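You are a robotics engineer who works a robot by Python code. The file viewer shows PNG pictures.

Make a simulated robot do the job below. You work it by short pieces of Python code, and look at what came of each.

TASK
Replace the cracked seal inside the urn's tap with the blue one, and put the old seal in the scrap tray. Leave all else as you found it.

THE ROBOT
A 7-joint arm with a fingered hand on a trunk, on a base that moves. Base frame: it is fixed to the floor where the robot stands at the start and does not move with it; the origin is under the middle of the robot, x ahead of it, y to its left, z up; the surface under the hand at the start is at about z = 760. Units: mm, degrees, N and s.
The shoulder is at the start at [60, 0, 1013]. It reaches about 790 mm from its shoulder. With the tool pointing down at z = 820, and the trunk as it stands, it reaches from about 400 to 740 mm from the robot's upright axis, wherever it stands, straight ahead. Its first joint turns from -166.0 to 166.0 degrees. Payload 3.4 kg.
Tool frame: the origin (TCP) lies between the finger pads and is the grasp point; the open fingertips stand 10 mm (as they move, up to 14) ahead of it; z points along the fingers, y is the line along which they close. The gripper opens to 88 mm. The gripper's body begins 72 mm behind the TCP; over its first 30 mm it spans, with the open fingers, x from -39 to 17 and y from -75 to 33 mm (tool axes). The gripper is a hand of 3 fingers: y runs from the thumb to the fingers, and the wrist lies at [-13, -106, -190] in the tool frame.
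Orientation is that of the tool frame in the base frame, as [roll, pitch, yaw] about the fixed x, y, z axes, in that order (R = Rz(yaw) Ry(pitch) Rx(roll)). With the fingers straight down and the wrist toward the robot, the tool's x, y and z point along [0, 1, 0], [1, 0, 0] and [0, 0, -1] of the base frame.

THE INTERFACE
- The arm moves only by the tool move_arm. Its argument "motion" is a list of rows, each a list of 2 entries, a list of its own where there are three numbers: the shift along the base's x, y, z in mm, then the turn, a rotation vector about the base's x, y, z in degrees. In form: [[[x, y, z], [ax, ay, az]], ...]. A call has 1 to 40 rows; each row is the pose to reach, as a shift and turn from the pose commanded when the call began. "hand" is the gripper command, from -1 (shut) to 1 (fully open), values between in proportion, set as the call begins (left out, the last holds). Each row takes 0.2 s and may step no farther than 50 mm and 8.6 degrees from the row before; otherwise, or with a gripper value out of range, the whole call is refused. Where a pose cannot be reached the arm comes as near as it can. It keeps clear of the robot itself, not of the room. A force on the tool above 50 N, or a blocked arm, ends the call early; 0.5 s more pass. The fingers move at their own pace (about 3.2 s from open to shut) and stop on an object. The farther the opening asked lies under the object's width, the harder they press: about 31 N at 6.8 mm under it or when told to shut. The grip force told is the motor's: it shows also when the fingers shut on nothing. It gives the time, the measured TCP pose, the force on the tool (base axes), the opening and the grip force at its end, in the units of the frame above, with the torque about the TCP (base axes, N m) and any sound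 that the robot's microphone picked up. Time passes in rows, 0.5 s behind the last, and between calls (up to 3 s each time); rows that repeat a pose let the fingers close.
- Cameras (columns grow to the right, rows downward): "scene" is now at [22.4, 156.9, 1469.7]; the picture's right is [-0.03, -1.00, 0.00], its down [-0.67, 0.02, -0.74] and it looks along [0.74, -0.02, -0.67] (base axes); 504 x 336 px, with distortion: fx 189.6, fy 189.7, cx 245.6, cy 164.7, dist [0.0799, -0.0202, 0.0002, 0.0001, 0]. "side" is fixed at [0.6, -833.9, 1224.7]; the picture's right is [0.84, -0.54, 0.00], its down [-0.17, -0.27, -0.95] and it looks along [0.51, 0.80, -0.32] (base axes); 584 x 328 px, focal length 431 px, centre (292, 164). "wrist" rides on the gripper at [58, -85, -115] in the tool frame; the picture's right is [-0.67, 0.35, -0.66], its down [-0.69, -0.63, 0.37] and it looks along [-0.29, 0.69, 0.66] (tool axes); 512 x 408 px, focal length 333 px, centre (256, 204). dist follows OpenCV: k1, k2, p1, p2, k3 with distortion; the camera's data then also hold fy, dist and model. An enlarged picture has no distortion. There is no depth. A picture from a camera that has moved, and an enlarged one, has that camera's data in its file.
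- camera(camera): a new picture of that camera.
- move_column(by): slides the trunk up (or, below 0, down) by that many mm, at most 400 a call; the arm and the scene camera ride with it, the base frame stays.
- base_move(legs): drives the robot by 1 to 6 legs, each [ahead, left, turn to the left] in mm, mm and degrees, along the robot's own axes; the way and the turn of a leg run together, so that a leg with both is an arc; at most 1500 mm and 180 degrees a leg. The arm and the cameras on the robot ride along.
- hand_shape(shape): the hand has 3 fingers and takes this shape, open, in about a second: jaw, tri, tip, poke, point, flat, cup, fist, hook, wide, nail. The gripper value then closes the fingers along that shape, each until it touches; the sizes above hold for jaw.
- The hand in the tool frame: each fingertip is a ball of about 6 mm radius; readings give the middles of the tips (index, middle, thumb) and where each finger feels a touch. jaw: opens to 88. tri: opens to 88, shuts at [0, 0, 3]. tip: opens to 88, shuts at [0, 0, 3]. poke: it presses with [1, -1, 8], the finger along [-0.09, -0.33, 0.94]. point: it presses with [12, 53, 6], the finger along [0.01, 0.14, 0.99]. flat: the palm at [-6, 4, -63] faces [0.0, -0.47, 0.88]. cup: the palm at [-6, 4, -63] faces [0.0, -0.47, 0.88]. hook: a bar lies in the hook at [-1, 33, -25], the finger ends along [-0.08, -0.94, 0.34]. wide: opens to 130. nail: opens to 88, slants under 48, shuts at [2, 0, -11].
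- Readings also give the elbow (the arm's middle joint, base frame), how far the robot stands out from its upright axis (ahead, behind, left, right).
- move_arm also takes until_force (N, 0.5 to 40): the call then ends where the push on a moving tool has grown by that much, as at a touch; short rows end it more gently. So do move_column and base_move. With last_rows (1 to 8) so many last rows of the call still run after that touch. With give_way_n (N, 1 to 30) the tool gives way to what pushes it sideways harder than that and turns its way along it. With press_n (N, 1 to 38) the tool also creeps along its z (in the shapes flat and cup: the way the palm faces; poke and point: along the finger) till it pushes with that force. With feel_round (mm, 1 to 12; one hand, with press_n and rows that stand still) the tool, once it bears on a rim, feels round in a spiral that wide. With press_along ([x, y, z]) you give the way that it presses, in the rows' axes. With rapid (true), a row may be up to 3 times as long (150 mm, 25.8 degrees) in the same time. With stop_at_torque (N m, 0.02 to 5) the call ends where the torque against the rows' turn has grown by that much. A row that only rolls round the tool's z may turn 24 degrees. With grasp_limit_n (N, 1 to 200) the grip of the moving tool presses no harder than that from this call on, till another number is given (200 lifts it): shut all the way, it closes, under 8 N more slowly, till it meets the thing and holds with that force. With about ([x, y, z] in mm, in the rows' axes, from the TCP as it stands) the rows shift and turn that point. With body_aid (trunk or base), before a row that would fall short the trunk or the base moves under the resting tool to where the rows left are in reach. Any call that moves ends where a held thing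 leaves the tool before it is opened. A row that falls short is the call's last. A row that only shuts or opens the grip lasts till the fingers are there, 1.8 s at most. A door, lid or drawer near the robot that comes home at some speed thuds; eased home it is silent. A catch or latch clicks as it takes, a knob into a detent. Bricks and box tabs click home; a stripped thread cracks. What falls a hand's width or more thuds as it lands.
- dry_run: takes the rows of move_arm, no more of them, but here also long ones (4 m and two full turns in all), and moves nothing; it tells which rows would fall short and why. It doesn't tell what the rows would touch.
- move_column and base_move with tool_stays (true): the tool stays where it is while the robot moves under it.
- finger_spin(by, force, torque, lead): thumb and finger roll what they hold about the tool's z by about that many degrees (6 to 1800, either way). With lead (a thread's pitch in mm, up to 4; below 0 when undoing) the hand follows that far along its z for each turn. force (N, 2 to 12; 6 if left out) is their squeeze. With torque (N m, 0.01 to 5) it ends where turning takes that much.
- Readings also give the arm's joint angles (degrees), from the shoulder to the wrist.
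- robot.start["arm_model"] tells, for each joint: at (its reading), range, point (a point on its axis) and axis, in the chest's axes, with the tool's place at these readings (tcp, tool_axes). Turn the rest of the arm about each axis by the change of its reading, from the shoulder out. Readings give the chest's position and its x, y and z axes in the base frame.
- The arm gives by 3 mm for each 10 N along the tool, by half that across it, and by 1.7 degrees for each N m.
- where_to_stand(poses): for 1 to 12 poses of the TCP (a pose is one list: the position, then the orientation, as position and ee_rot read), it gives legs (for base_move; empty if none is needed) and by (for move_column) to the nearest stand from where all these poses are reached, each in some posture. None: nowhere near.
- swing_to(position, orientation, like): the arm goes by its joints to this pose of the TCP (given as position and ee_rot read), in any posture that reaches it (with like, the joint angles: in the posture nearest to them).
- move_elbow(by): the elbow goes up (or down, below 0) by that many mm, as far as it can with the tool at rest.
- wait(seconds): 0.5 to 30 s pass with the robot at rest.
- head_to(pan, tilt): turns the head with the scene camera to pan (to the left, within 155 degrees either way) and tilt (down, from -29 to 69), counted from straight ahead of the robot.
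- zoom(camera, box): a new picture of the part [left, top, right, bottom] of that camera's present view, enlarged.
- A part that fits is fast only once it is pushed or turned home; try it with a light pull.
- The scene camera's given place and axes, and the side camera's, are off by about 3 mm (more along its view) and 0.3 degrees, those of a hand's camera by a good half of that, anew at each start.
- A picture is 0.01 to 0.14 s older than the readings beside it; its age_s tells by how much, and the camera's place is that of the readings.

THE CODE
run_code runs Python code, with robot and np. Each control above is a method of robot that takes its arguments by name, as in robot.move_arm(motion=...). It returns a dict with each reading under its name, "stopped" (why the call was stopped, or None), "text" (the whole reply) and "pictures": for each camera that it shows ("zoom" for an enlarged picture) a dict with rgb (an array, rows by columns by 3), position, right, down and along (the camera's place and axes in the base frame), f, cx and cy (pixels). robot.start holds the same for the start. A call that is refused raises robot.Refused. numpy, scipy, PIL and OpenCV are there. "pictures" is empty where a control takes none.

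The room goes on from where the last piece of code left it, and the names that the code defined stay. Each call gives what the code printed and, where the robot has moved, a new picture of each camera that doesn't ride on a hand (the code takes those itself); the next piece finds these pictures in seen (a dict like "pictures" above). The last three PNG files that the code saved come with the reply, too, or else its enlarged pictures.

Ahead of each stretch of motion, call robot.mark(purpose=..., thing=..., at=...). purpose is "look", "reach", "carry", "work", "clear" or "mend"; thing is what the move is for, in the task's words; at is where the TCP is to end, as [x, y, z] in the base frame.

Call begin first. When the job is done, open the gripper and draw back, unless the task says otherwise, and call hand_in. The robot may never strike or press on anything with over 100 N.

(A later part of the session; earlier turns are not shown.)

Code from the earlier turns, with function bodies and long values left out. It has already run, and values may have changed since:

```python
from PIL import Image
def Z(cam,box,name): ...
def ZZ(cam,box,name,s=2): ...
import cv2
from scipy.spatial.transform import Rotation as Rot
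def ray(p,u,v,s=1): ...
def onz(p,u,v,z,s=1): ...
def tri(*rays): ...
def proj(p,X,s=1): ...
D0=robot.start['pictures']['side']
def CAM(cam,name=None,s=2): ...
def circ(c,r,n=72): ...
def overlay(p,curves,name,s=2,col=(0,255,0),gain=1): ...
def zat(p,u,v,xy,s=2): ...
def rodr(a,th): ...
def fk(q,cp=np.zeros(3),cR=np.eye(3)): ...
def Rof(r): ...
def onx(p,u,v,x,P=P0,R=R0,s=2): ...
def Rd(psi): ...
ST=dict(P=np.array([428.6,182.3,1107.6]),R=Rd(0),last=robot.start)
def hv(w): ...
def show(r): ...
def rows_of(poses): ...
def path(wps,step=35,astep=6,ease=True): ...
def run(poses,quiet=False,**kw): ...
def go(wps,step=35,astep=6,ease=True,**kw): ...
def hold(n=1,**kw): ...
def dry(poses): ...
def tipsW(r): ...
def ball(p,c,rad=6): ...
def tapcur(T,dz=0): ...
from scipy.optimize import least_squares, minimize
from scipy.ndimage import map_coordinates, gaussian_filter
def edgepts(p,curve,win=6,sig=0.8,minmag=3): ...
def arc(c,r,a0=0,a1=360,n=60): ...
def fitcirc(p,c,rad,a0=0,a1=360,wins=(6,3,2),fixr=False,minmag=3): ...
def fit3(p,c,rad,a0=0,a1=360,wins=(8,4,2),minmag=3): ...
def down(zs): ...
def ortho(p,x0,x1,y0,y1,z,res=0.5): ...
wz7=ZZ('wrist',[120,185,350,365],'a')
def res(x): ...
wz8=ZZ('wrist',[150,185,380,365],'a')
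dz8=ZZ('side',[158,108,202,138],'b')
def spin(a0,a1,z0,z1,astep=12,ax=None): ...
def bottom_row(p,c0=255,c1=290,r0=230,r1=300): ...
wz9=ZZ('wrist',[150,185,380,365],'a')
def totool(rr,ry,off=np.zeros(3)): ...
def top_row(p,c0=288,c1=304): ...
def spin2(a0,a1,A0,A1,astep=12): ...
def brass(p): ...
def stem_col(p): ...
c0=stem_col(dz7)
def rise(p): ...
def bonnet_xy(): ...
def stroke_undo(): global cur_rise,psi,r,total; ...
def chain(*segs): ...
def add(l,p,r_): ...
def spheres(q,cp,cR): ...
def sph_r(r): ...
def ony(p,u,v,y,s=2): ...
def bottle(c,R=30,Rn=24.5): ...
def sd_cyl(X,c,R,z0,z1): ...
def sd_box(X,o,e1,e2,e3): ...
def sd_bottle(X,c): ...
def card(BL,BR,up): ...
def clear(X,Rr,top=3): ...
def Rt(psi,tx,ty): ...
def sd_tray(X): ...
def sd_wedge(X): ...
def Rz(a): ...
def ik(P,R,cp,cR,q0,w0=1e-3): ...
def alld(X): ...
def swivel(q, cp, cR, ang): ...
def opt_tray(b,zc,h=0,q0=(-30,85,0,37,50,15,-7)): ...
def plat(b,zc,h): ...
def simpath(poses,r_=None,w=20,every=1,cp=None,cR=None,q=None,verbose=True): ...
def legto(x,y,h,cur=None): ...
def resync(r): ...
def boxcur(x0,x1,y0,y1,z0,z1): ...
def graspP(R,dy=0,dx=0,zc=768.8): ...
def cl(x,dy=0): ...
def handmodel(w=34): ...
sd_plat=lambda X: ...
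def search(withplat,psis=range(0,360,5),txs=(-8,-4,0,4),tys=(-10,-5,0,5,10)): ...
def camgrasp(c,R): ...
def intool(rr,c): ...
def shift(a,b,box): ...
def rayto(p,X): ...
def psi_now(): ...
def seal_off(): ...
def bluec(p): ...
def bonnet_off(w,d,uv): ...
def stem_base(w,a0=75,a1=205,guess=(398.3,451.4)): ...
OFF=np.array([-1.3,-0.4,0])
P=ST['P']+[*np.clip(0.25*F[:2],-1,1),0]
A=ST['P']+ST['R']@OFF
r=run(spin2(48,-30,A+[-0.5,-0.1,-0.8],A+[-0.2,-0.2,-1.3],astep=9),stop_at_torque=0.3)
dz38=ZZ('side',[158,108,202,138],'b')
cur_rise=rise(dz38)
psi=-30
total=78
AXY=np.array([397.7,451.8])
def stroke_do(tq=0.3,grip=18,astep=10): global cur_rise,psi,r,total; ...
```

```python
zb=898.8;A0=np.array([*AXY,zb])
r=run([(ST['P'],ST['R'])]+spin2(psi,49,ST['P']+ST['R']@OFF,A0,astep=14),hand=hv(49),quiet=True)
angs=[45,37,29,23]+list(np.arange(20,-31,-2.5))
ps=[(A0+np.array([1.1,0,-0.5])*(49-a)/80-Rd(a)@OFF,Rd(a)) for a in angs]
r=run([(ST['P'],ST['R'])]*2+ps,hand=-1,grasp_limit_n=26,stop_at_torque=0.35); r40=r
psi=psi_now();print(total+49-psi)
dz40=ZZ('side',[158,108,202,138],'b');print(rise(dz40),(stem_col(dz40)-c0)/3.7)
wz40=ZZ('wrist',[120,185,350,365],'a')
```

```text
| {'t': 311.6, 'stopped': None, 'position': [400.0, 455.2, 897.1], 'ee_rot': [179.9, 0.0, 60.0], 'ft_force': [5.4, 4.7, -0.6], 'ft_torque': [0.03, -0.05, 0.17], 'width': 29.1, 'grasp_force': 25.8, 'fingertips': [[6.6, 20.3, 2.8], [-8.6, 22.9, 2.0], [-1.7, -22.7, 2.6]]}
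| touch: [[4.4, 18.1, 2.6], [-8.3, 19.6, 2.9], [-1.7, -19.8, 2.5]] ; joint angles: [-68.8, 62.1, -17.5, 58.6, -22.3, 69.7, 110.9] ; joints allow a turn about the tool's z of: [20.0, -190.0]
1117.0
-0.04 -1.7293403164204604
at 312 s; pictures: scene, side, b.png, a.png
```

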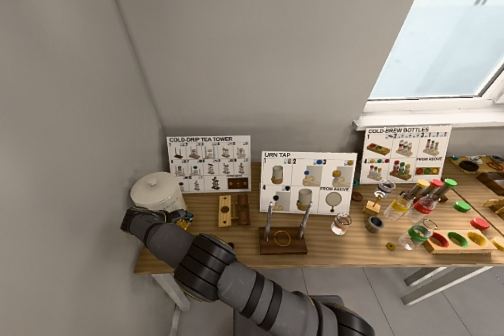

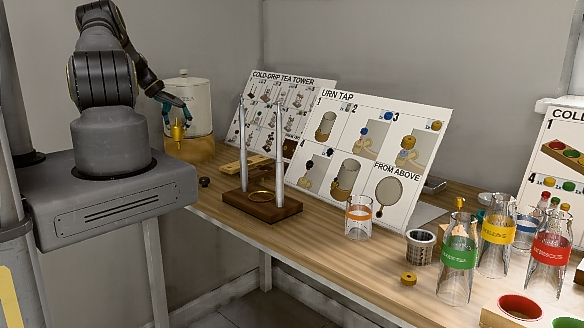

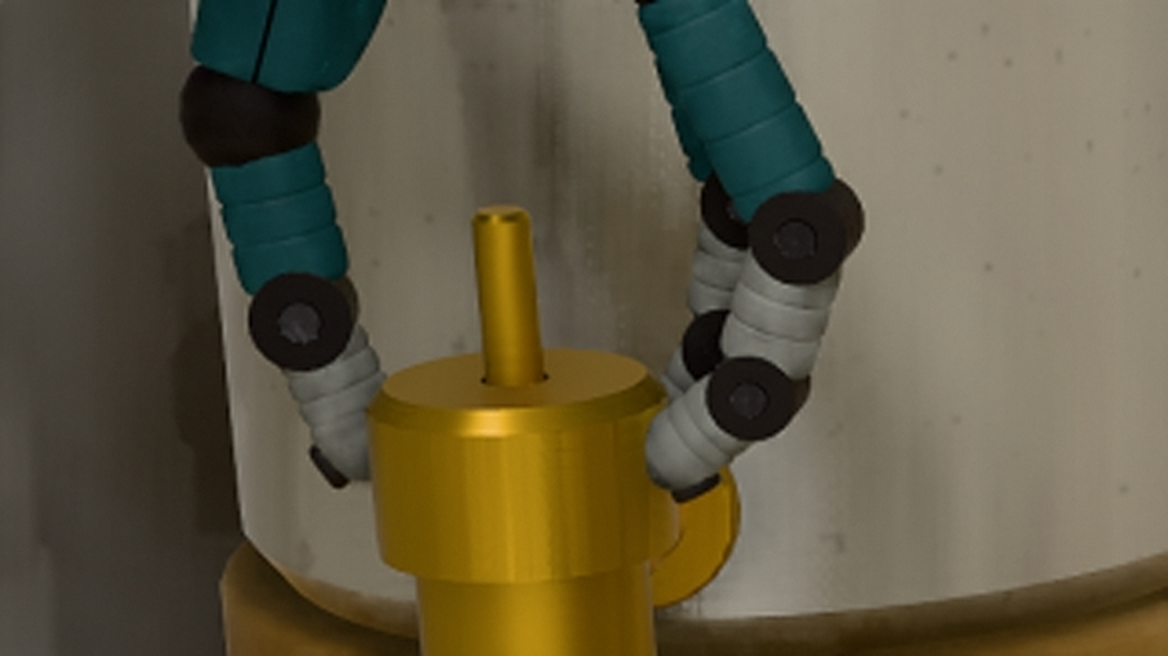

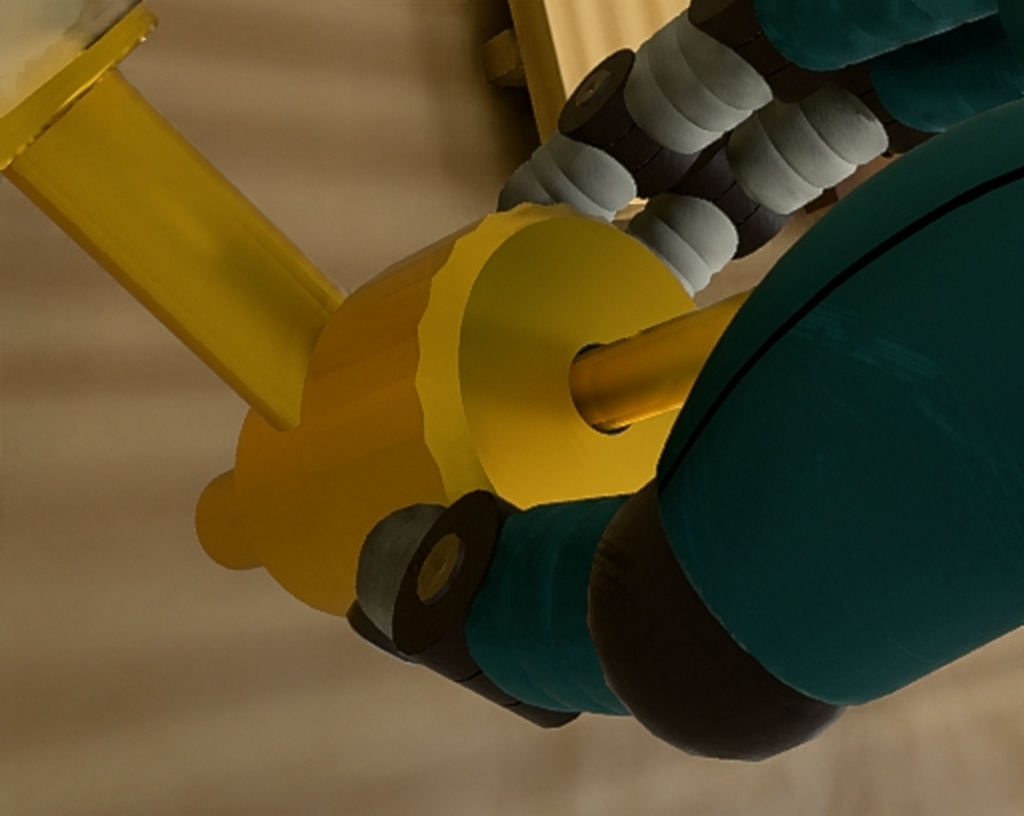

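```python
def knurl(w,z=904.5):
    ps_=psi_of(w)
    c,rad,_,_=fitcirc(w,onz(w,600,385,z,2) if w['cx']>250 else onz(w,452,360,z,2),17.9,ps_+20,ps_+185,wins=(10,5,2))
    e=edgepts(w,arc(c-[0,0,2.6],20.3*rad/17.9,ps_+75,ps_+180,220),4,sig=0.6,minmag=1); X=np.array([onz(w,u,v,c[2]-2.6) for u,v in e])[:,:2]-c[:2]
    a=np.arctan2(X[:,1],X[:,0]); a=np.unwrap(a); rr=np.linalg.norm(X,axis=1); rr=rr-np.polyval(np.polyfit(a,rr,2),a)
    out=[(abs(np.sum(rr*np.exp(-1j*n*a)))/len(a),n,np.degrees(-np.angle(np.sum(rr*np.exp(-1j*n*a))))/n) for n in (20,24,28,30,32)]
    return np.round(max(out),2)
def psi_of(w):
    return np.degrees(np.arctan2(w['along'][1],w['along'][0]))+22.8
print(wz8['cx'],wz40['cx'],'orig',knurl(wz8),'now',knurl(wz40,905.5))
A1=ST['P']+ST['R']@OFF
r=run([(A1+np.array([0.5,0.5,0])*k/5-Rd(psi-1.4*k)@OFF,Rd(psi-1.4*k)) for k in range(1,6)],stop_at_torque=0.25); r41=r
dz41=ZZ('side',[158,108,202,138],'b');print(rise(dz41),(stem_col(dz41)-c0)/3.7)
wz41=ZZ('wrist',[120,185,350,365],'a');print(knurl(wz41,905.5))
```

```text
236.0 302.7 orig [ 0.12 24.   -3.15] now [ 0.08 28.    5.04]
| {'t': 313.1, 'stopped': None, 'position': [401.7, 454.0, 896.2], 'ee_rot': [179.9, -0.1, 53.4], 'ft_force': [3.3, 4.7, -0.5], 'ft_torque': [-0.01, -0.02, 0.23], 'width': 29.3, 'grasp_force': 26.4, 'fingertips': [[6.6, 20.3, 2.8], [-8.6, 22.9, 2.0], [1.1, -23.2, 1.9]]}
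| touch: [[3.7, 17.9, 2.7], [-7.9, 20.2, 2.5], [-0.4, -19.5, 2.0]] ; joint angles: [-67.4, 66.1, -17.4, 51.0, -19.9, 76.5, 113.9] ; joints allow a turn about the tool's z of: [10.0, -190.0]
-0.06 -1.7530393587723874
[ 0.08 24.    2.8 ]
at 313 s; pictures: scene, side, b.png, a.png
```

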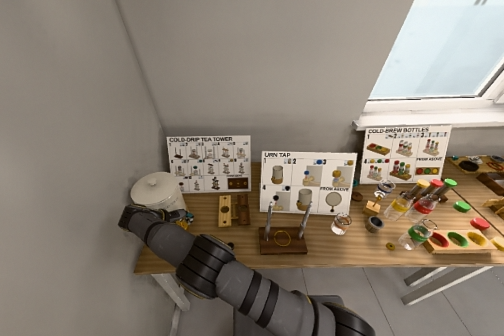

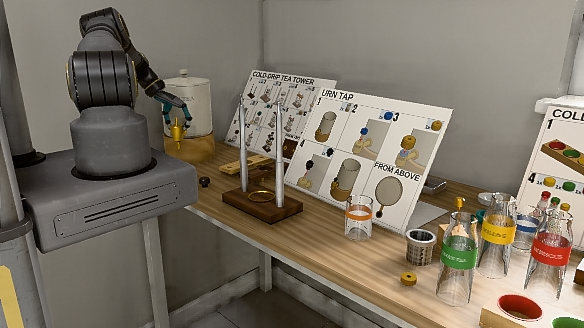

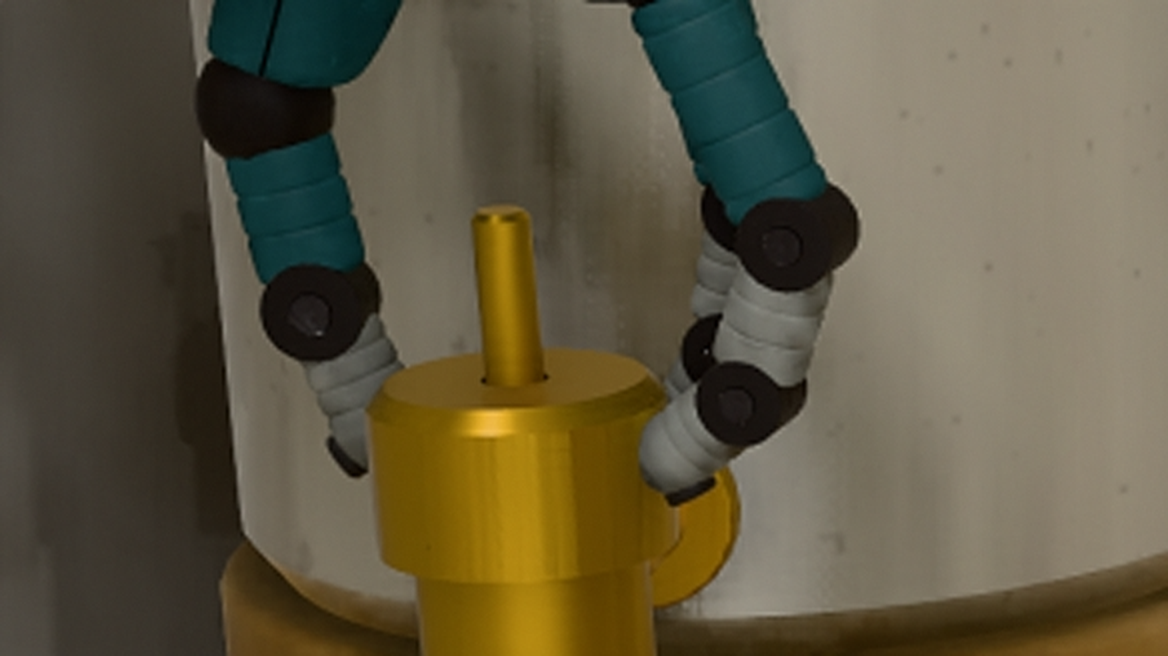

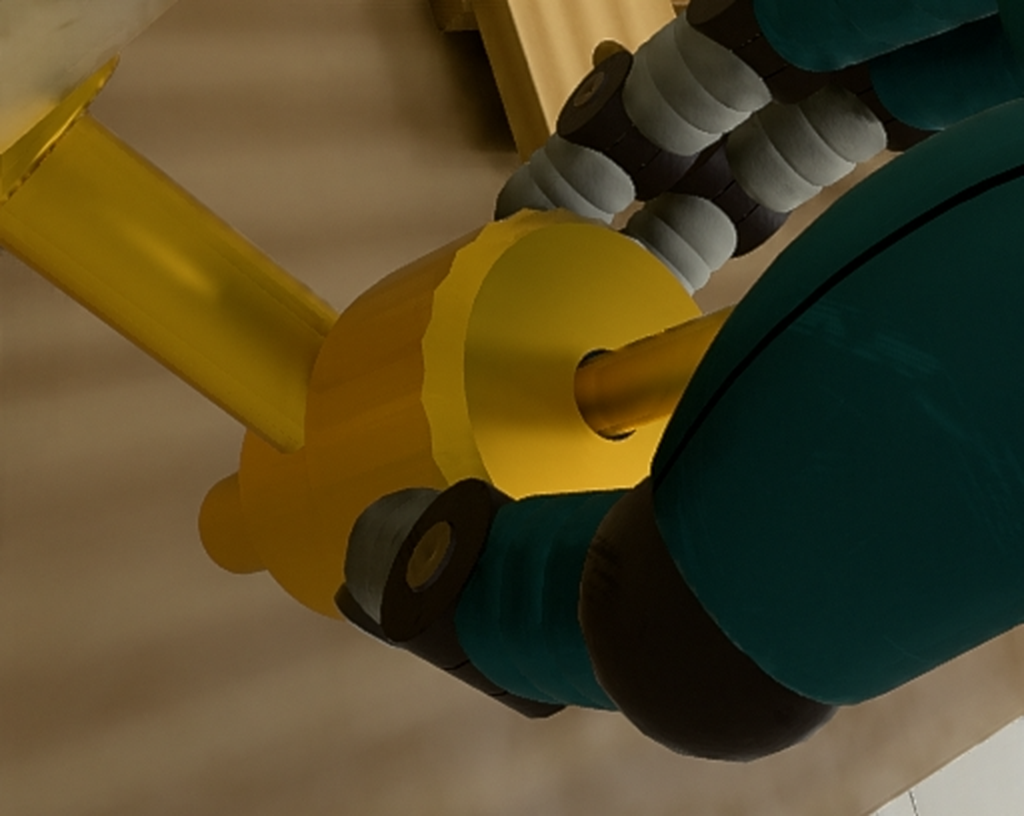

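```python
def unwrap(w,uv,z):
    ps_=psi_of(w)
    c,rad,e,_=fitcirc(w,onz(w,*uv,z,2),17.9,ps_+20,ps_+185,wins=(10,5,2)); o=w['position']; c=o+(c-o)*17.85/rad
    a=np.radians(np.linspace(30,160,1040)); rr=np.linspace(18.5,22.5,100)
    X=c+np.stack([np.outer(rr,np.cos(a)),np.outer(rr,np.sin(a)),-np.outer(rr-17.85,np.ones_like(a))],-1)
    q=proj(w,X.reshape(-1,3)).reshape(100,1040,2).astype(np.float32); im=cv2.remap(w['rgb'],q[...,0],q[...,1],cv2.INTER_CUBIC).astype(float)
    g=gaussian_filter(im[...,1]/(im[...,0]+1),2); lo,hi=np.percentile(g,[2,98]); return np.clip((g-lo)/(hi-lo)*255,0,255).astype(np.uint8)
Image.fromarray(np.vstack([unwrap(wz7,(425,417),905.8),unwrap(wz8,(452,357),904.5),unwrap(wz9 if False else wz40,(603,388),905),unwrap(wz41,(608,393),904.5)])).save('a.png')
def crop(p,dx=0):
    g=p['rgb'][200:295,185+dx:345+dx].astype(float).sum(2); g=g-gaussian_filter(g,(0,6)); return cv2.resize(np.clip(128+g*6,0,255).astype(np.uint8),None,fx=6,fy=2,interpolation=cv2.INTER_CUBIC)
Image.fromarray(np.vstack([crop(dz8,6),crop(dz40),crop(dz41)])).save('b.png')
```

```text
at 313 s; pictures: a.png, b.png
```

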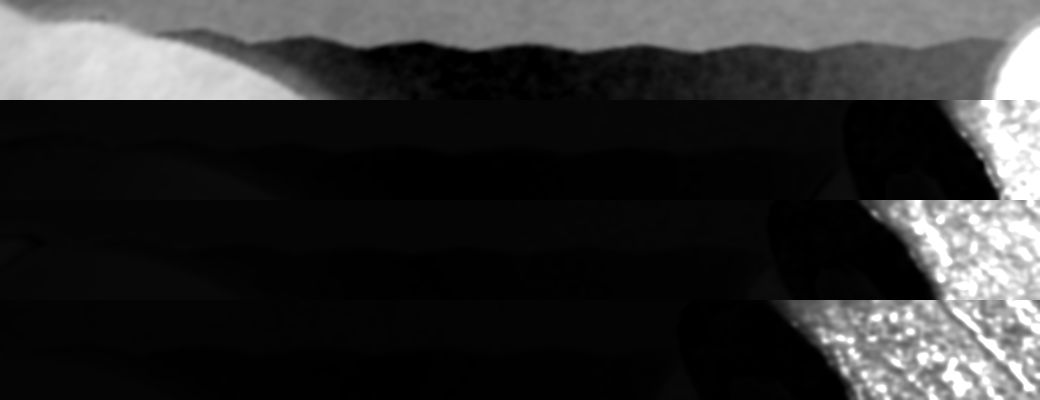

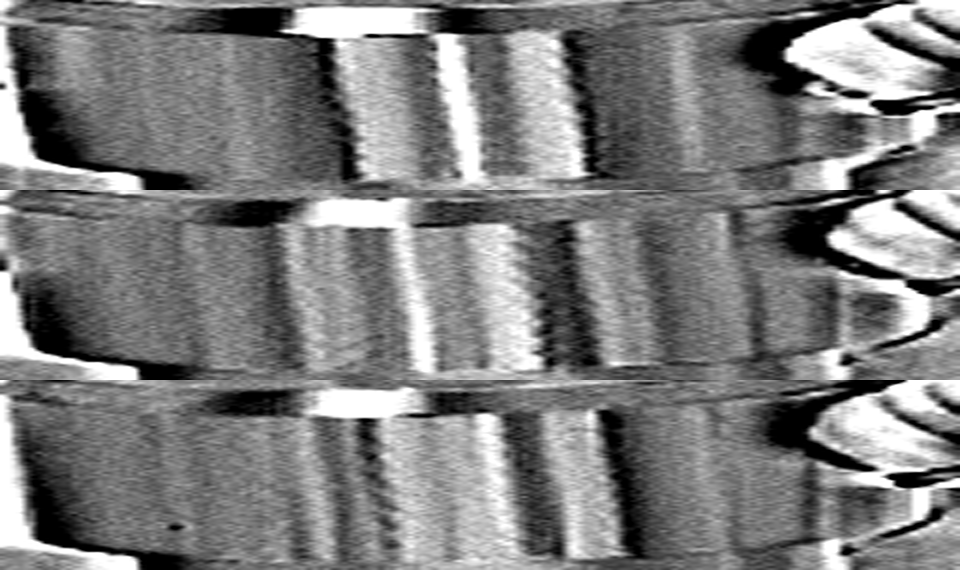

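```python
robot.mark(purpose='clear',thing='tap bonnet',at=[399,452,950])
r=run([(ST['P'],ST['R'])],hand=hv(50),quiet=True); print(r['width'])
if r['width']<44: r=hold(3,hand=hv(50))
P=ST['P'].copy(); KP=np.array([408.5,271.0])
ps=path([(P+[0,0,50],Rd(-28)),([402,390,950],Rd(-15)),([407,290,875],Rd(-2)),([*KP,808],Rd(2))],step=32)
simpath(ps,w=50,every=3);dry(ps+[(np.array([*KP,782]),Rd(2))])
robot.mark(purpose='reach',thing='tap knob',at=[*KP,783])
r=run(ps); r42=r
wz42=ZZ('wrist',[120,185,350,365],'a')
u,v=proj(D0,[*KP,790]);d42=ZZ('side',[u-22,v-15,u+22,v+15],'b')
s42=ZZ('scene',[155,200,205,245],'c')
```

```text
48.9
0 [400. 453. 912.] [-68.  63. -17.  54. -20.  76. 113.] 0.0 arm [(77.5, 'urn', 13)] hand [(11.7, 'urn', 26), (273.7, 'rods', 19)]
3 [401. 418. 950.] [-71.  44. -19.  81. -28.  59. 104.] 0.0 arm [(132.6, 'urn', 13)] hand [(30.0, 'urn', 0), (247.3, 'rods', 19)]
6 [405. 327. 920.] [-74.  30. -25. 113. -42.  35. 108.] 0.0 arm [(183.3, 'urn', 13)] hand [(104.8, 'urn', 0), (165.2, 'rods', 19)]
9 [408. 277. 841.] [-86.  44. -41. 124. -56.   9. 124.] 0.0 arm [(162.8, 'rods', 13)] hand [(114.1, 'tbase', 22), (120.4, 'rods', 11)]
11 [408. 271. 808.] [-91.  56. -46. 123. -53.  -2. 128.] 0.0 arm [(157.0, 'rods', 13)] hand [(99.2, 'tbase', 22), (115.1, 'rods', 11)]
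every row is in reach
fingertips at the last pose, as now bent (base frame): [[439.0, 278.0, 778.0], [440.0, 263.0, 778.0], [376.0, 270.0, 779.0]]
| {'t': 318.2, 'stopped': None, 'position': [408.8, 273.7, 808.0], 'ee_rot': [-179.8, -0.2, 92.1], 'ft_force': [-0.6, 0.7, -0.3], 'ft_torque': [-0.02, 0.04, -0.02], 'width': 49.0, 'grasp_force': 0.1, 'fingertips': [[6.3, 30.8, 2.7], [-8.4, 31.0, 2.9], [-0.1, -32.5, 1.6]]}
| joint angles: [-90.1, 55.9, -45.1, 122.8, -56.0, -1.0, 130.5] ; joints allow a turn about the tool's z of: [160.0, -310.0]
at 318 s; pictures: scene, side, a.png, b.png, c.png
```

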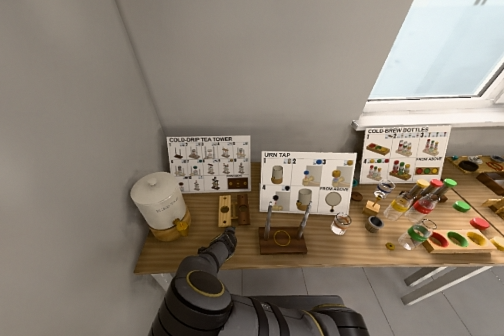

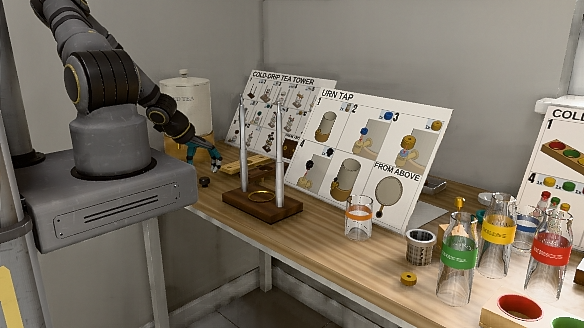

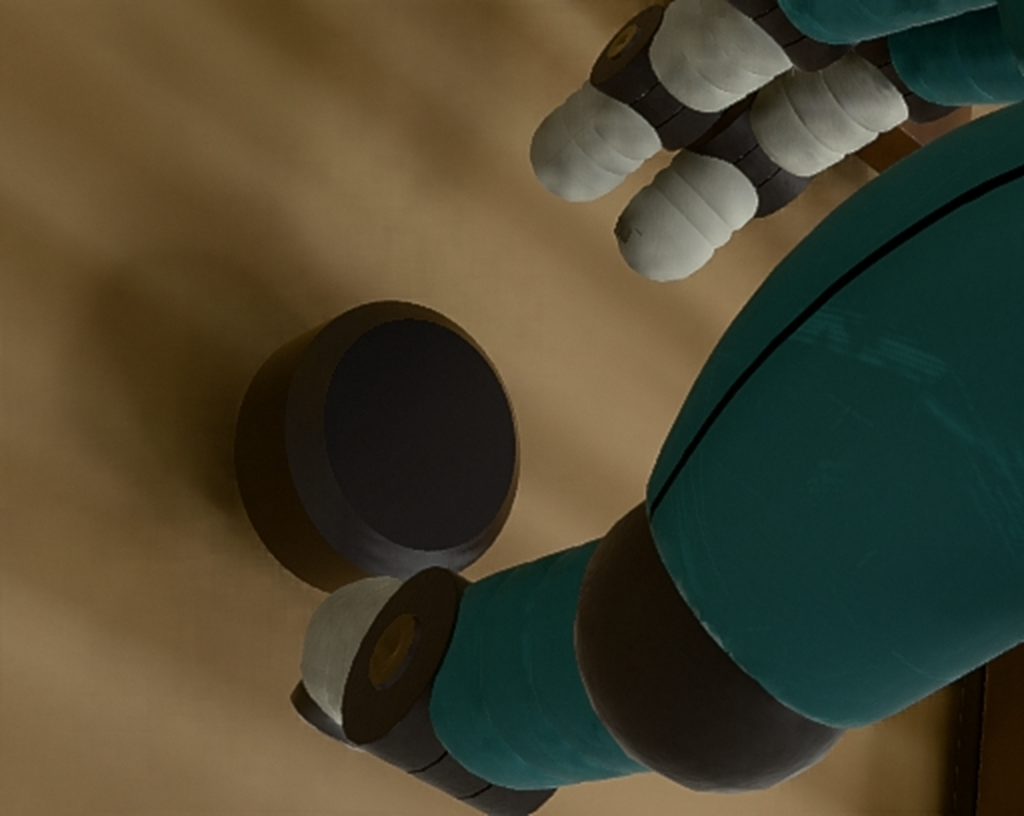

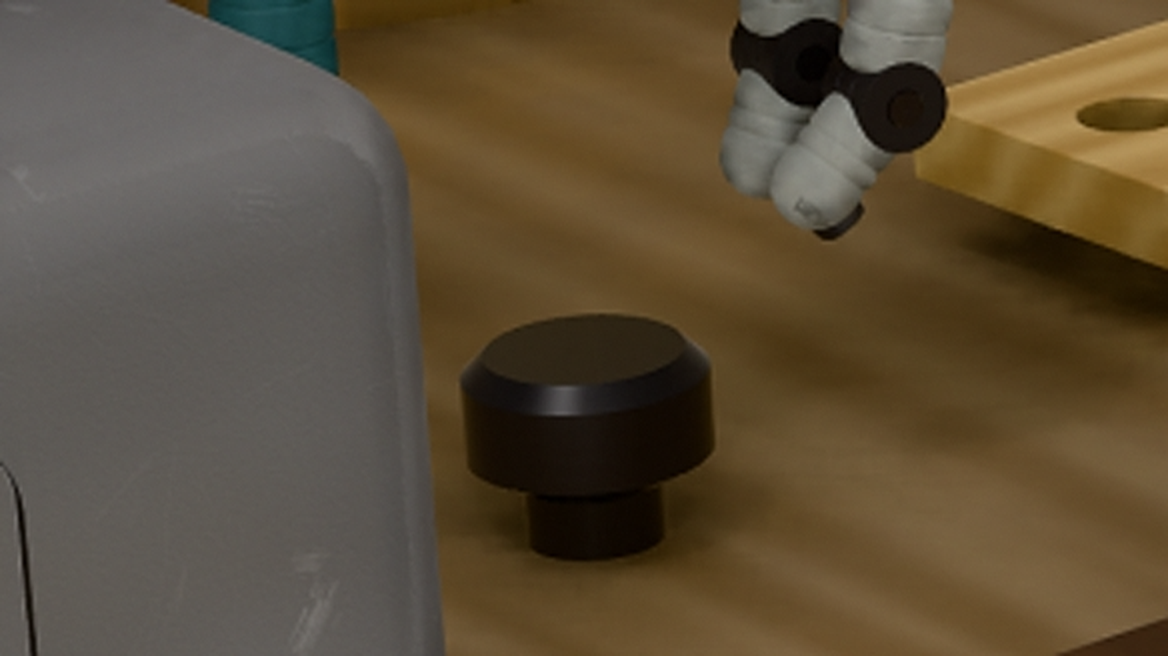

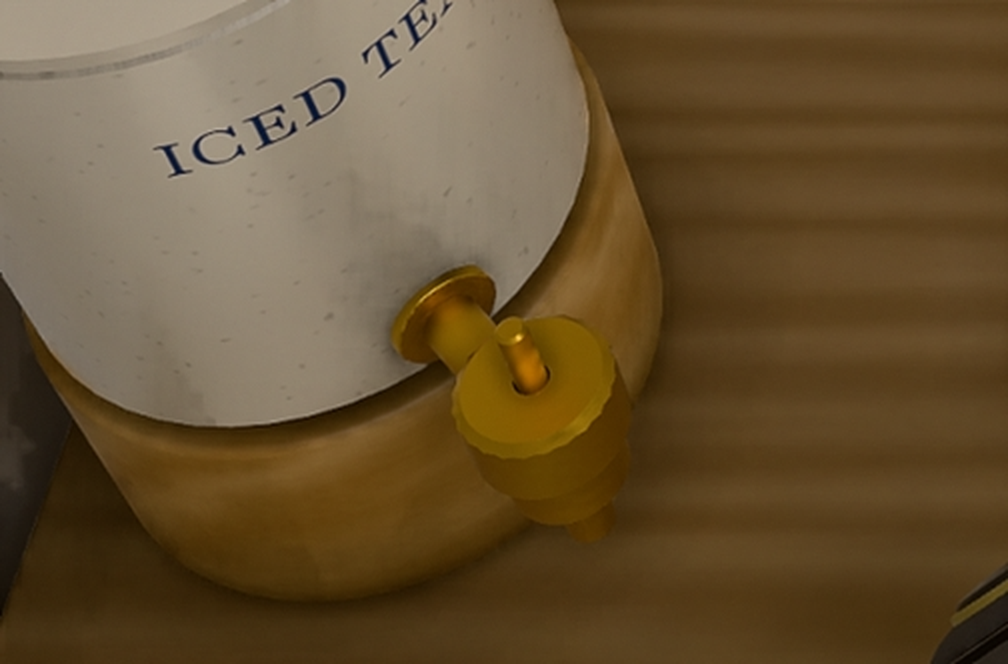

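```python
f_=fitcirc(wz42,onz(wz42,420,434,787,2),12.8,wins=(5,2,1.5),minmag=1.2);print(f_,intool(r42,f_[0]))
K,e=tri(rayto(wz42,f_[0]),ray(d42,583,349,2));print(K,e)
tgt=f_[0][:2]-(ST['R']@np.array([-0.8,-1.2,0]))[:2];corr=tgt-r42['position'][:2];print(corr)
assert np.linalg.norm(corr)<5
r=go([ST['P']+[*corr,-25.2]],step=11,hand=hv(44))
r=hold(2,hand=-1,grasp_limit_n=24); r43=r
wz43=ZZ('wrist',[120,185,350,365],'a')
d43=ZZ('side',[u-22,v-15,u+22,v+15],'b')
```

```text
(array([407.8 , 273.16, 787.  ]), 12.92, 0.02, 55) [-0.58 -0.95 21.  ]
[408.54 272.81 786.4 ] [0.31, 0.31]
[0.17 0.3 ]
| {'t': 319.6, 'stopped': None, 'position': [408.1, 271.5, 782.1], 'ee_rot': [-179.8, -0.2, 92.1], 'ft_force': [0.2, 0.0, 0.3], 'ft_torque': [0.01, 0.0, 0.02], 'width': 43.7, 'grasp_force': 0.0, 'fingertips': [[5.1, 26.8, 2.7], [-9.4, 28.0, 3.4], [-0.1, -29.1, 2.2]]}
| joint angles: [-92.1, 63.9, -45.9, 120.8, -51.4, -5.3, 132.0] ; joints allow a turn about the tool's z of: [160.0, -110.0]
| {'t': 321.6, 'stopped': None, 'position': [408.1, 271.2, 782.2], 'ee_rot': [-179.8, -0.2, 92.1], 'ft_force': [-0.1, 0.2, -0.5], 'ft_torque': [0.01, 0.0, 0.0], 'width': 24.3, 'grasp_force': 19.9, 'fingertips': [[5.1, 16.9, 3.2], [-9.9, 16.5, 3.5], [-0.3, -20.2, 2.5]]}
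| mean force: [-0.06, 0.07, -0.04] ; touch: [[3.9, 14.2, 2.1], [-8.2, 13.2, 3.8], [-0.4, -16.4, 1.8]] ; joint angles: [-92.1, 63.9, -46.0, 120.9, -51.5, -5.3, 132.0] ; joints allow a turn about the tool's z of: [160.0, -110.0]
at 322 s; pictures: scene, side, a.png, b.png
```

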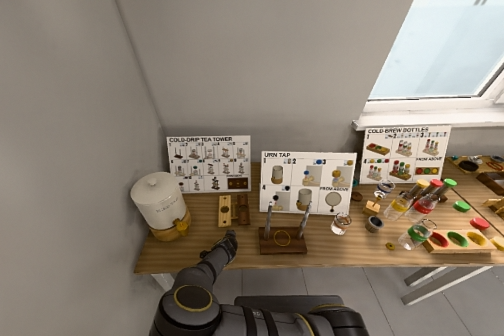

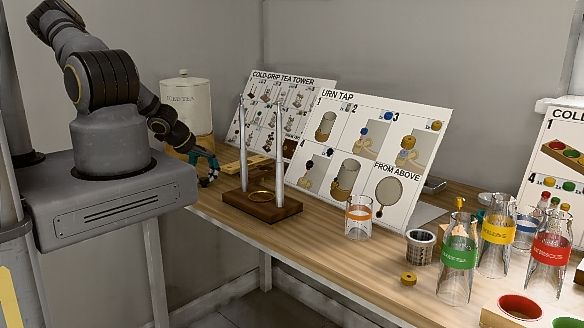

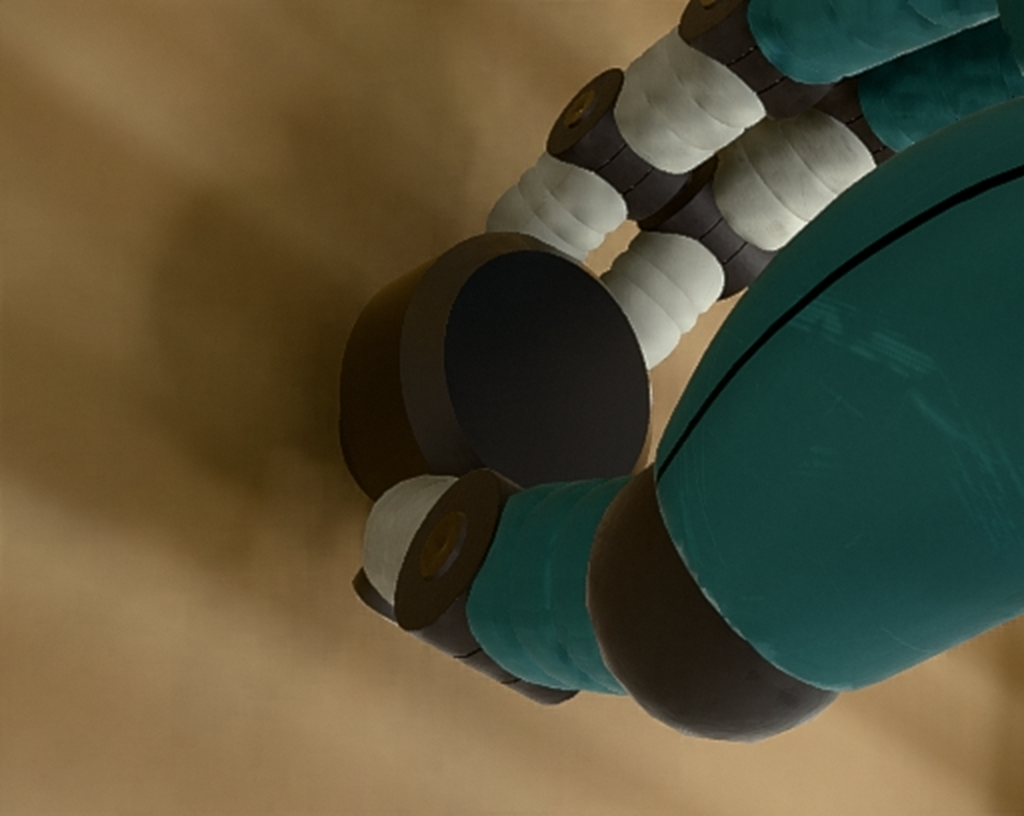

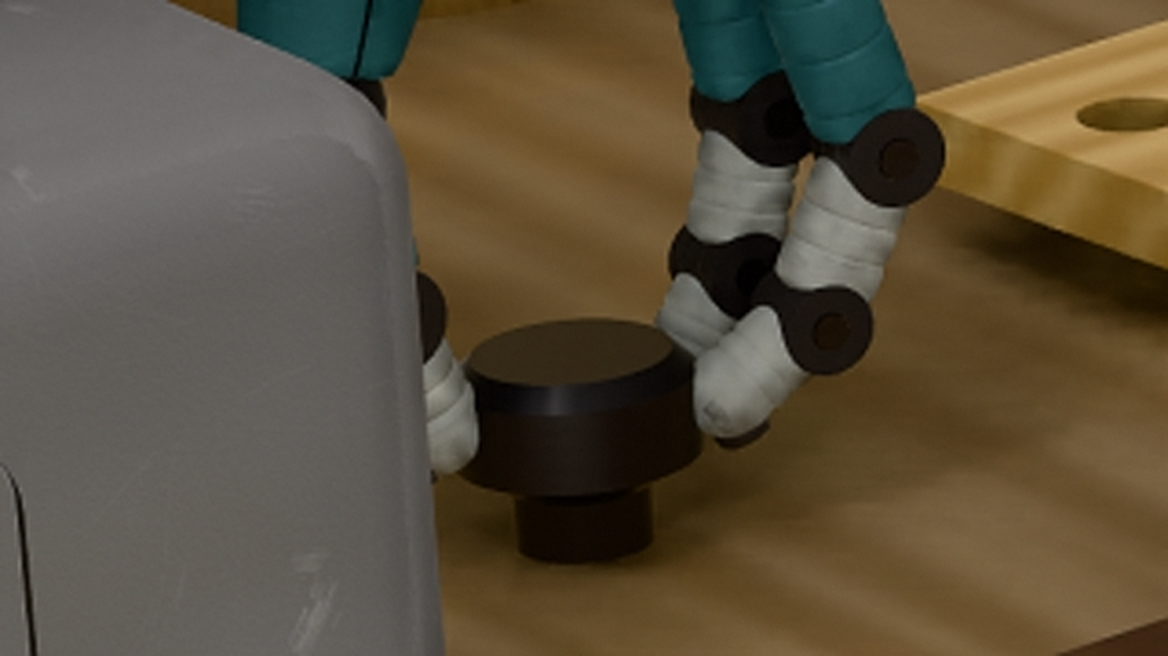

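```python
robot.mark(purpose='carry',thing='tap knob',at=[399,453,934])
P=ST['P'].copy()
ps=path([P+[0,0,45],([404,335,935],Rd(4)),([399.5,425,980],Rd(6)),([399.3,452.5,966],Rd(6))],step=30)
dry(ps)
r=run(ps); r44=r
wz44=ZZ('wrist',[120,185,350,365],'a');dz44=ZZ('side',[158,100,202,130],'b')
```

```text
every row is in reach
fingertips at the last pose, as now bent (base frame): [[416.0, 459.0, 962.0], [416.0, 445.0, 962.0], [379.0, 451.0, 963.0]]
| {'t': 324.7, 'stopped': None, 'position': [400.1, 454.4, 963.5], 'ee_rot': [-180.0, 0.0, 95.7], 'ft_force': [-0.3, -0.4, -0.1], 'ft_torque': [-0.01, -0.05, 0.03], 'width': 21.5, 'grasp_force': 24.1, 'fingertips': [[5.6, 16.6, 3.3], [-9.0, 17.3, 2.6], [0.8, -20.3, 1.8]]}
| touch: [[6.7, 14.4, 2.5], [-8.4, 13.1, 3.0], [0.4, -16.7, 2.2]] ; joint angles: [-68.8, 39.5, -15.1, 84.7, -34.2, 44.8, 86.8] ; joints allow a turn about the tool's z of: [50.0, -150.0]
at 325 s; pictures: scene, side, a.png, b.png
```

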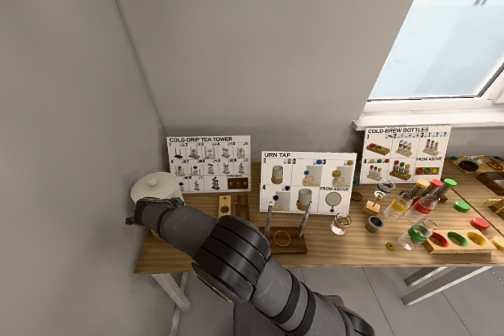

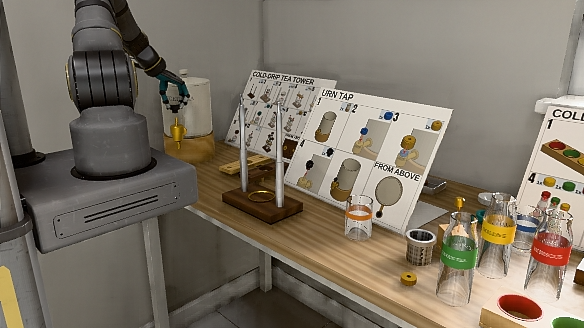

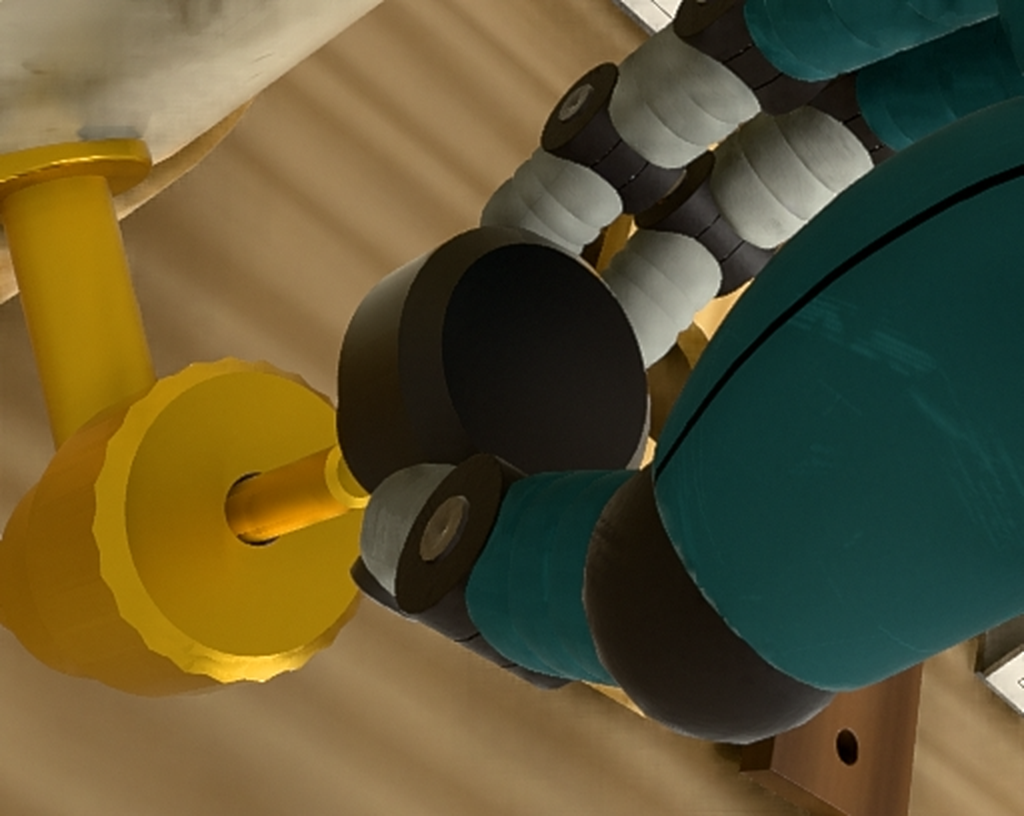

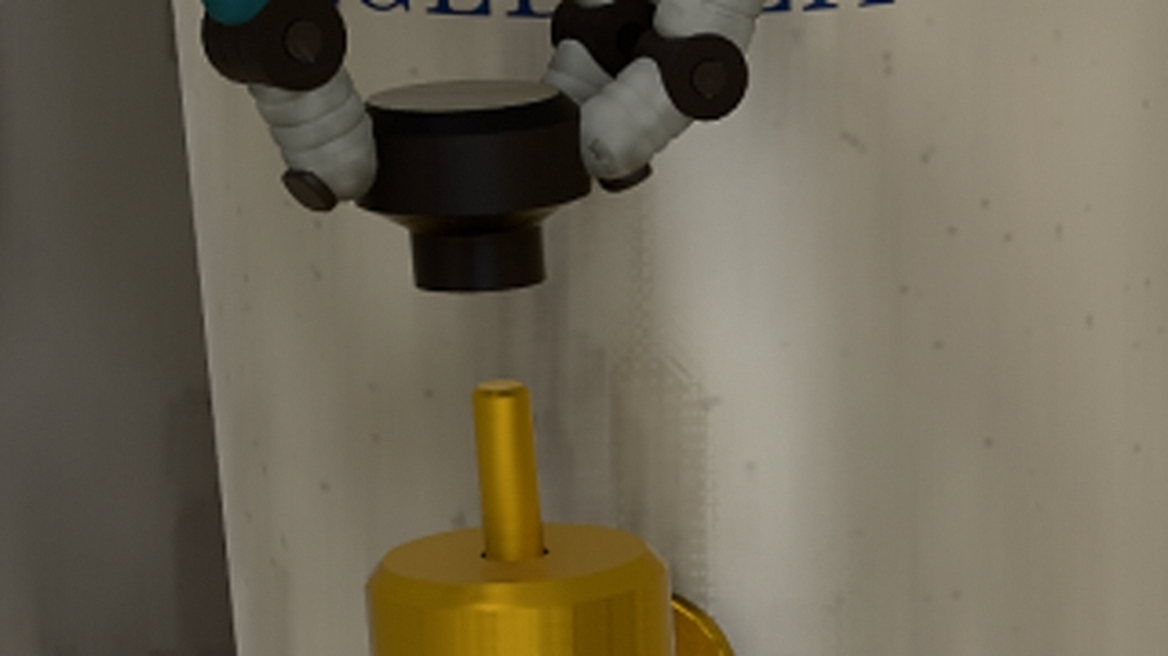

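```python
def kcurve(x,dz,rad,a0=0,a1=360,n=60):
    M=Rot.from_rotvec([x[3],x[4],0],degrees=True).as_matrix(); return x[:3]+arc([0,0,-dz],rad,a0,a1,n)@M.T
def cdist(pts,q):
    a=q[:-1];d=q[1:]-a;t=np.clip(((pts[:,None]-a)*d).sum(2)/(d*d).sum(1),0,1);v=pts[:,None]-(a+t[...,None]*d);n=np.linalg.norm(v,axis=2);k=n.argmin(1);i=np.arange(len(pts))
    return (d[k,0]*v[i,k,1]-d[k,1]*v[i,k,0])/np.linalg.norm(d[k],axis=1)
def fitknob(w,d,x0):
    x=np.r_[x0,0,0,0,0]; ps_=psi_now()
    feats=[(w,0,12.85,ps_-75,ps_+165),(w,13.6,15.9,ps_+85,ps_+140),(d,0,12.85,30,150),(d,0,12.85,190,320),(d,25.9,8.75,180,325)]
    def xs(x,p): return np.r_[x[:3]+(np.array([0.95,-0.3,0])*x[5] if p is d else 0),x[3:5]]
    def cv(x,f,pad=0,n=60): return kcurve(xs(x,f[0]),f[1]+(x[6] if f[1]>20 else 0),f[2],f[3]-pad,f[4]+pad,n)
    for win in (4,2.5,1.5):
        E=[edgepts(f[0],cv(x,f),win,minmag=1) for f in feats]
        s=least_squares(lambda x:np.concatenate([cdist(e,proj(f[0],cv(x,f,20,120))) for e,f in zip(E,feats)]),x,loss='soft_l1',f_scale=0.3); x=s.x
    overlay(w,[cv(x,f) for f in feats if f[0] is w],'a',gain=2);overlay(d,[cv(x,f) for f in feats if f[0] is d],'b',gain=2)
    return x,np.median(np.abs(s.fun))
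bt_side=ray(dz44,514,553,2)
def knob_off(w,d,uv):
    fb=fitcirc(w,[398,451.5,906],17.8,psi_now()+50,psi_now()+235,wins=(8,4,1.5),fixr=True); B,e=tri(rayto(w,fb[0]),bt_side)
    K0,e2=tri(ray(w,546,368,2),ray(d,*uv,2)); x,m=fitknob(w,d,K0)
    M=Rot.from_rotvec([x[3],x[4],0],degrees=True).as_matrix(); bot=x[:3]+M@[0,0,-26]+np.array([0.95,-0.3,0])*x[5]
    Bs=bt_side[0]+bt_side[1]*((B-bt_side[0])@bt_side[1])
    print('bonnet',B,Bs,e,'knob',x,round(m,2),'bottom',bot); return Bs+[0,0,23.5]-bot,x
o,x=knob_off(wz44,dz44,(464,96));print(o)
```

```text
bonnet [397.44 450.82 905.69] [397.86 450.75 905.93] [0.49, 0.49] knob [395.28 455.27 970.7   -1.35   0.32   2.53   0.28] 0.19 bottom [397.54 453.9  944.71]
[  0.33  -3.15 -15.28]
at 325 s; pictures: a.png, b.png
```

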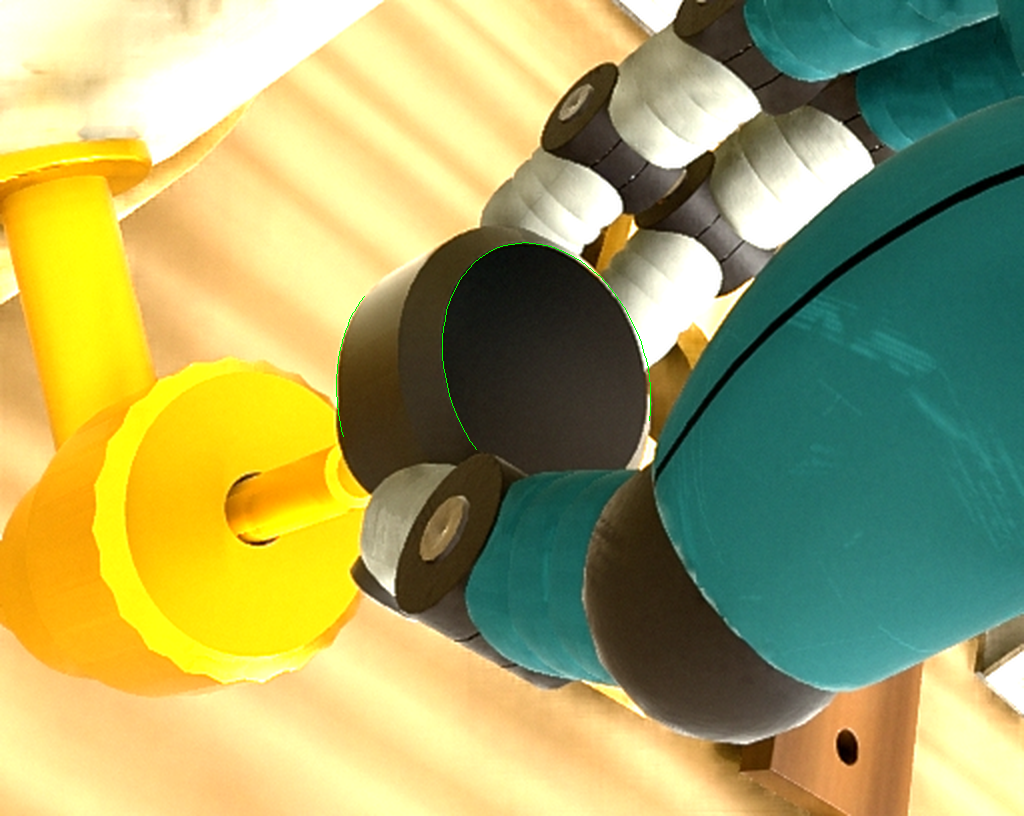

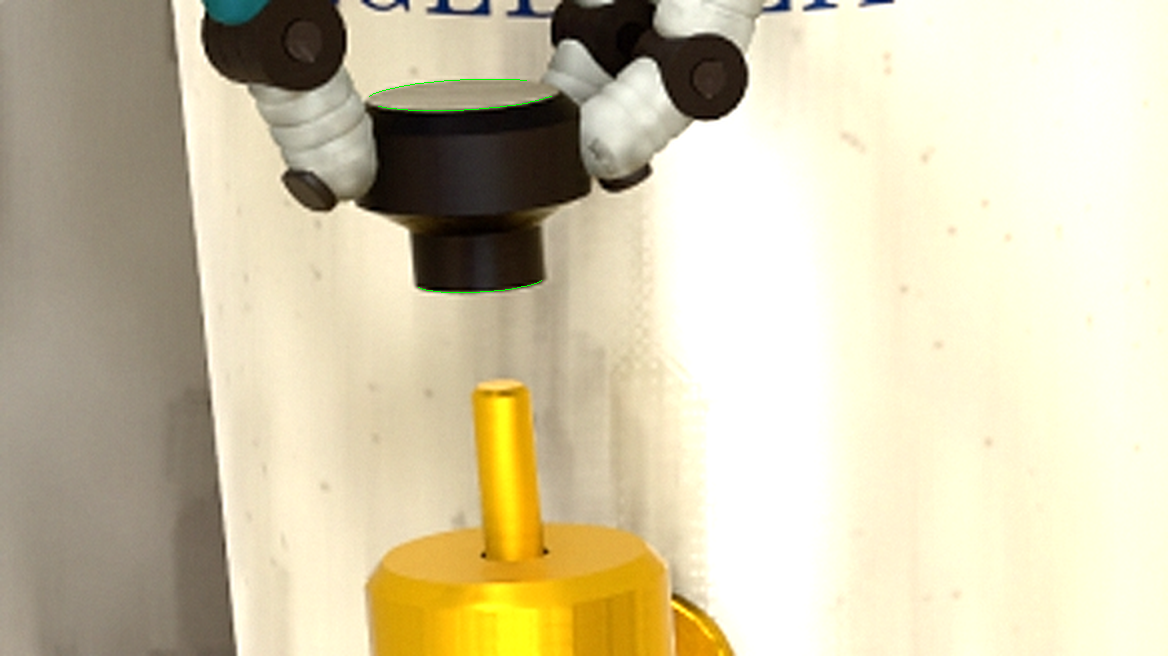

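```python
M=Rot.from_rotvec([1.2,-0.3,0],degrees=True).as_matrix(); lever=np.array([0,0,-21.])
r=go([(ST['P']+[0.4,-2.9,-12.3]+lever-M@lever,M@ST['R'])],step=6); r45=r
def knob_now():
    w=ZZ('wrist',[120,185,350,365],'a');d=ZZ('side',[158,100,202,130],'b')
    m=cv2.matchTemplate(d['rgb'],dz44['rgb'][30:120,150:320],cv2.TM_CCOEFF_NORMED); _,_,_,l=cv2.minMaxLoc(m)
    return knob_off(w,d,(464+2*(l[0]-150),96+2*(l[1]-30)))
o,x=knob_now();print(o)
```

```text
| {'t': 326.2, 'stopped': None, 'position': [399.1, 449.1, 953.5], 'ee_rot': [179.5, -1.2, 95.7], 'ft_force': [0.1, 0.2, -0.5], 'ft_torque': [-0.01, 0.0, 0.01], 'width': 20.7, 'grasp_force': 23.8, 'fingertips': [[5.6, 16.6, 3.3], [-8.9, 15.8, 3.2], [0.8, -20.3, 1.8]]}
| touch: [[5.3, 13.6, 3.4], [-7.2, 12.8, 2.9], [1.6, -16.8, 1.8]] ; joint angles: [-69.7, 39.3, -16.3, 87.8, -35.6, 41.4, 89.6] ; joints allow a turn about the tool's z of: [60.0, -150.0]
bonnet [397.45 450.81 905.69] [397.86 450.74 905.93] [0.49, 0.49] knob [396.25 450.16 959.68  -0.05  -0.17   1.86   0.36] 0.11 bottom [398.1  449.59 933.68]
[-0.24  1.16 -4.25]
at 326 s; pictures: scene, side, a.png, b.png
```

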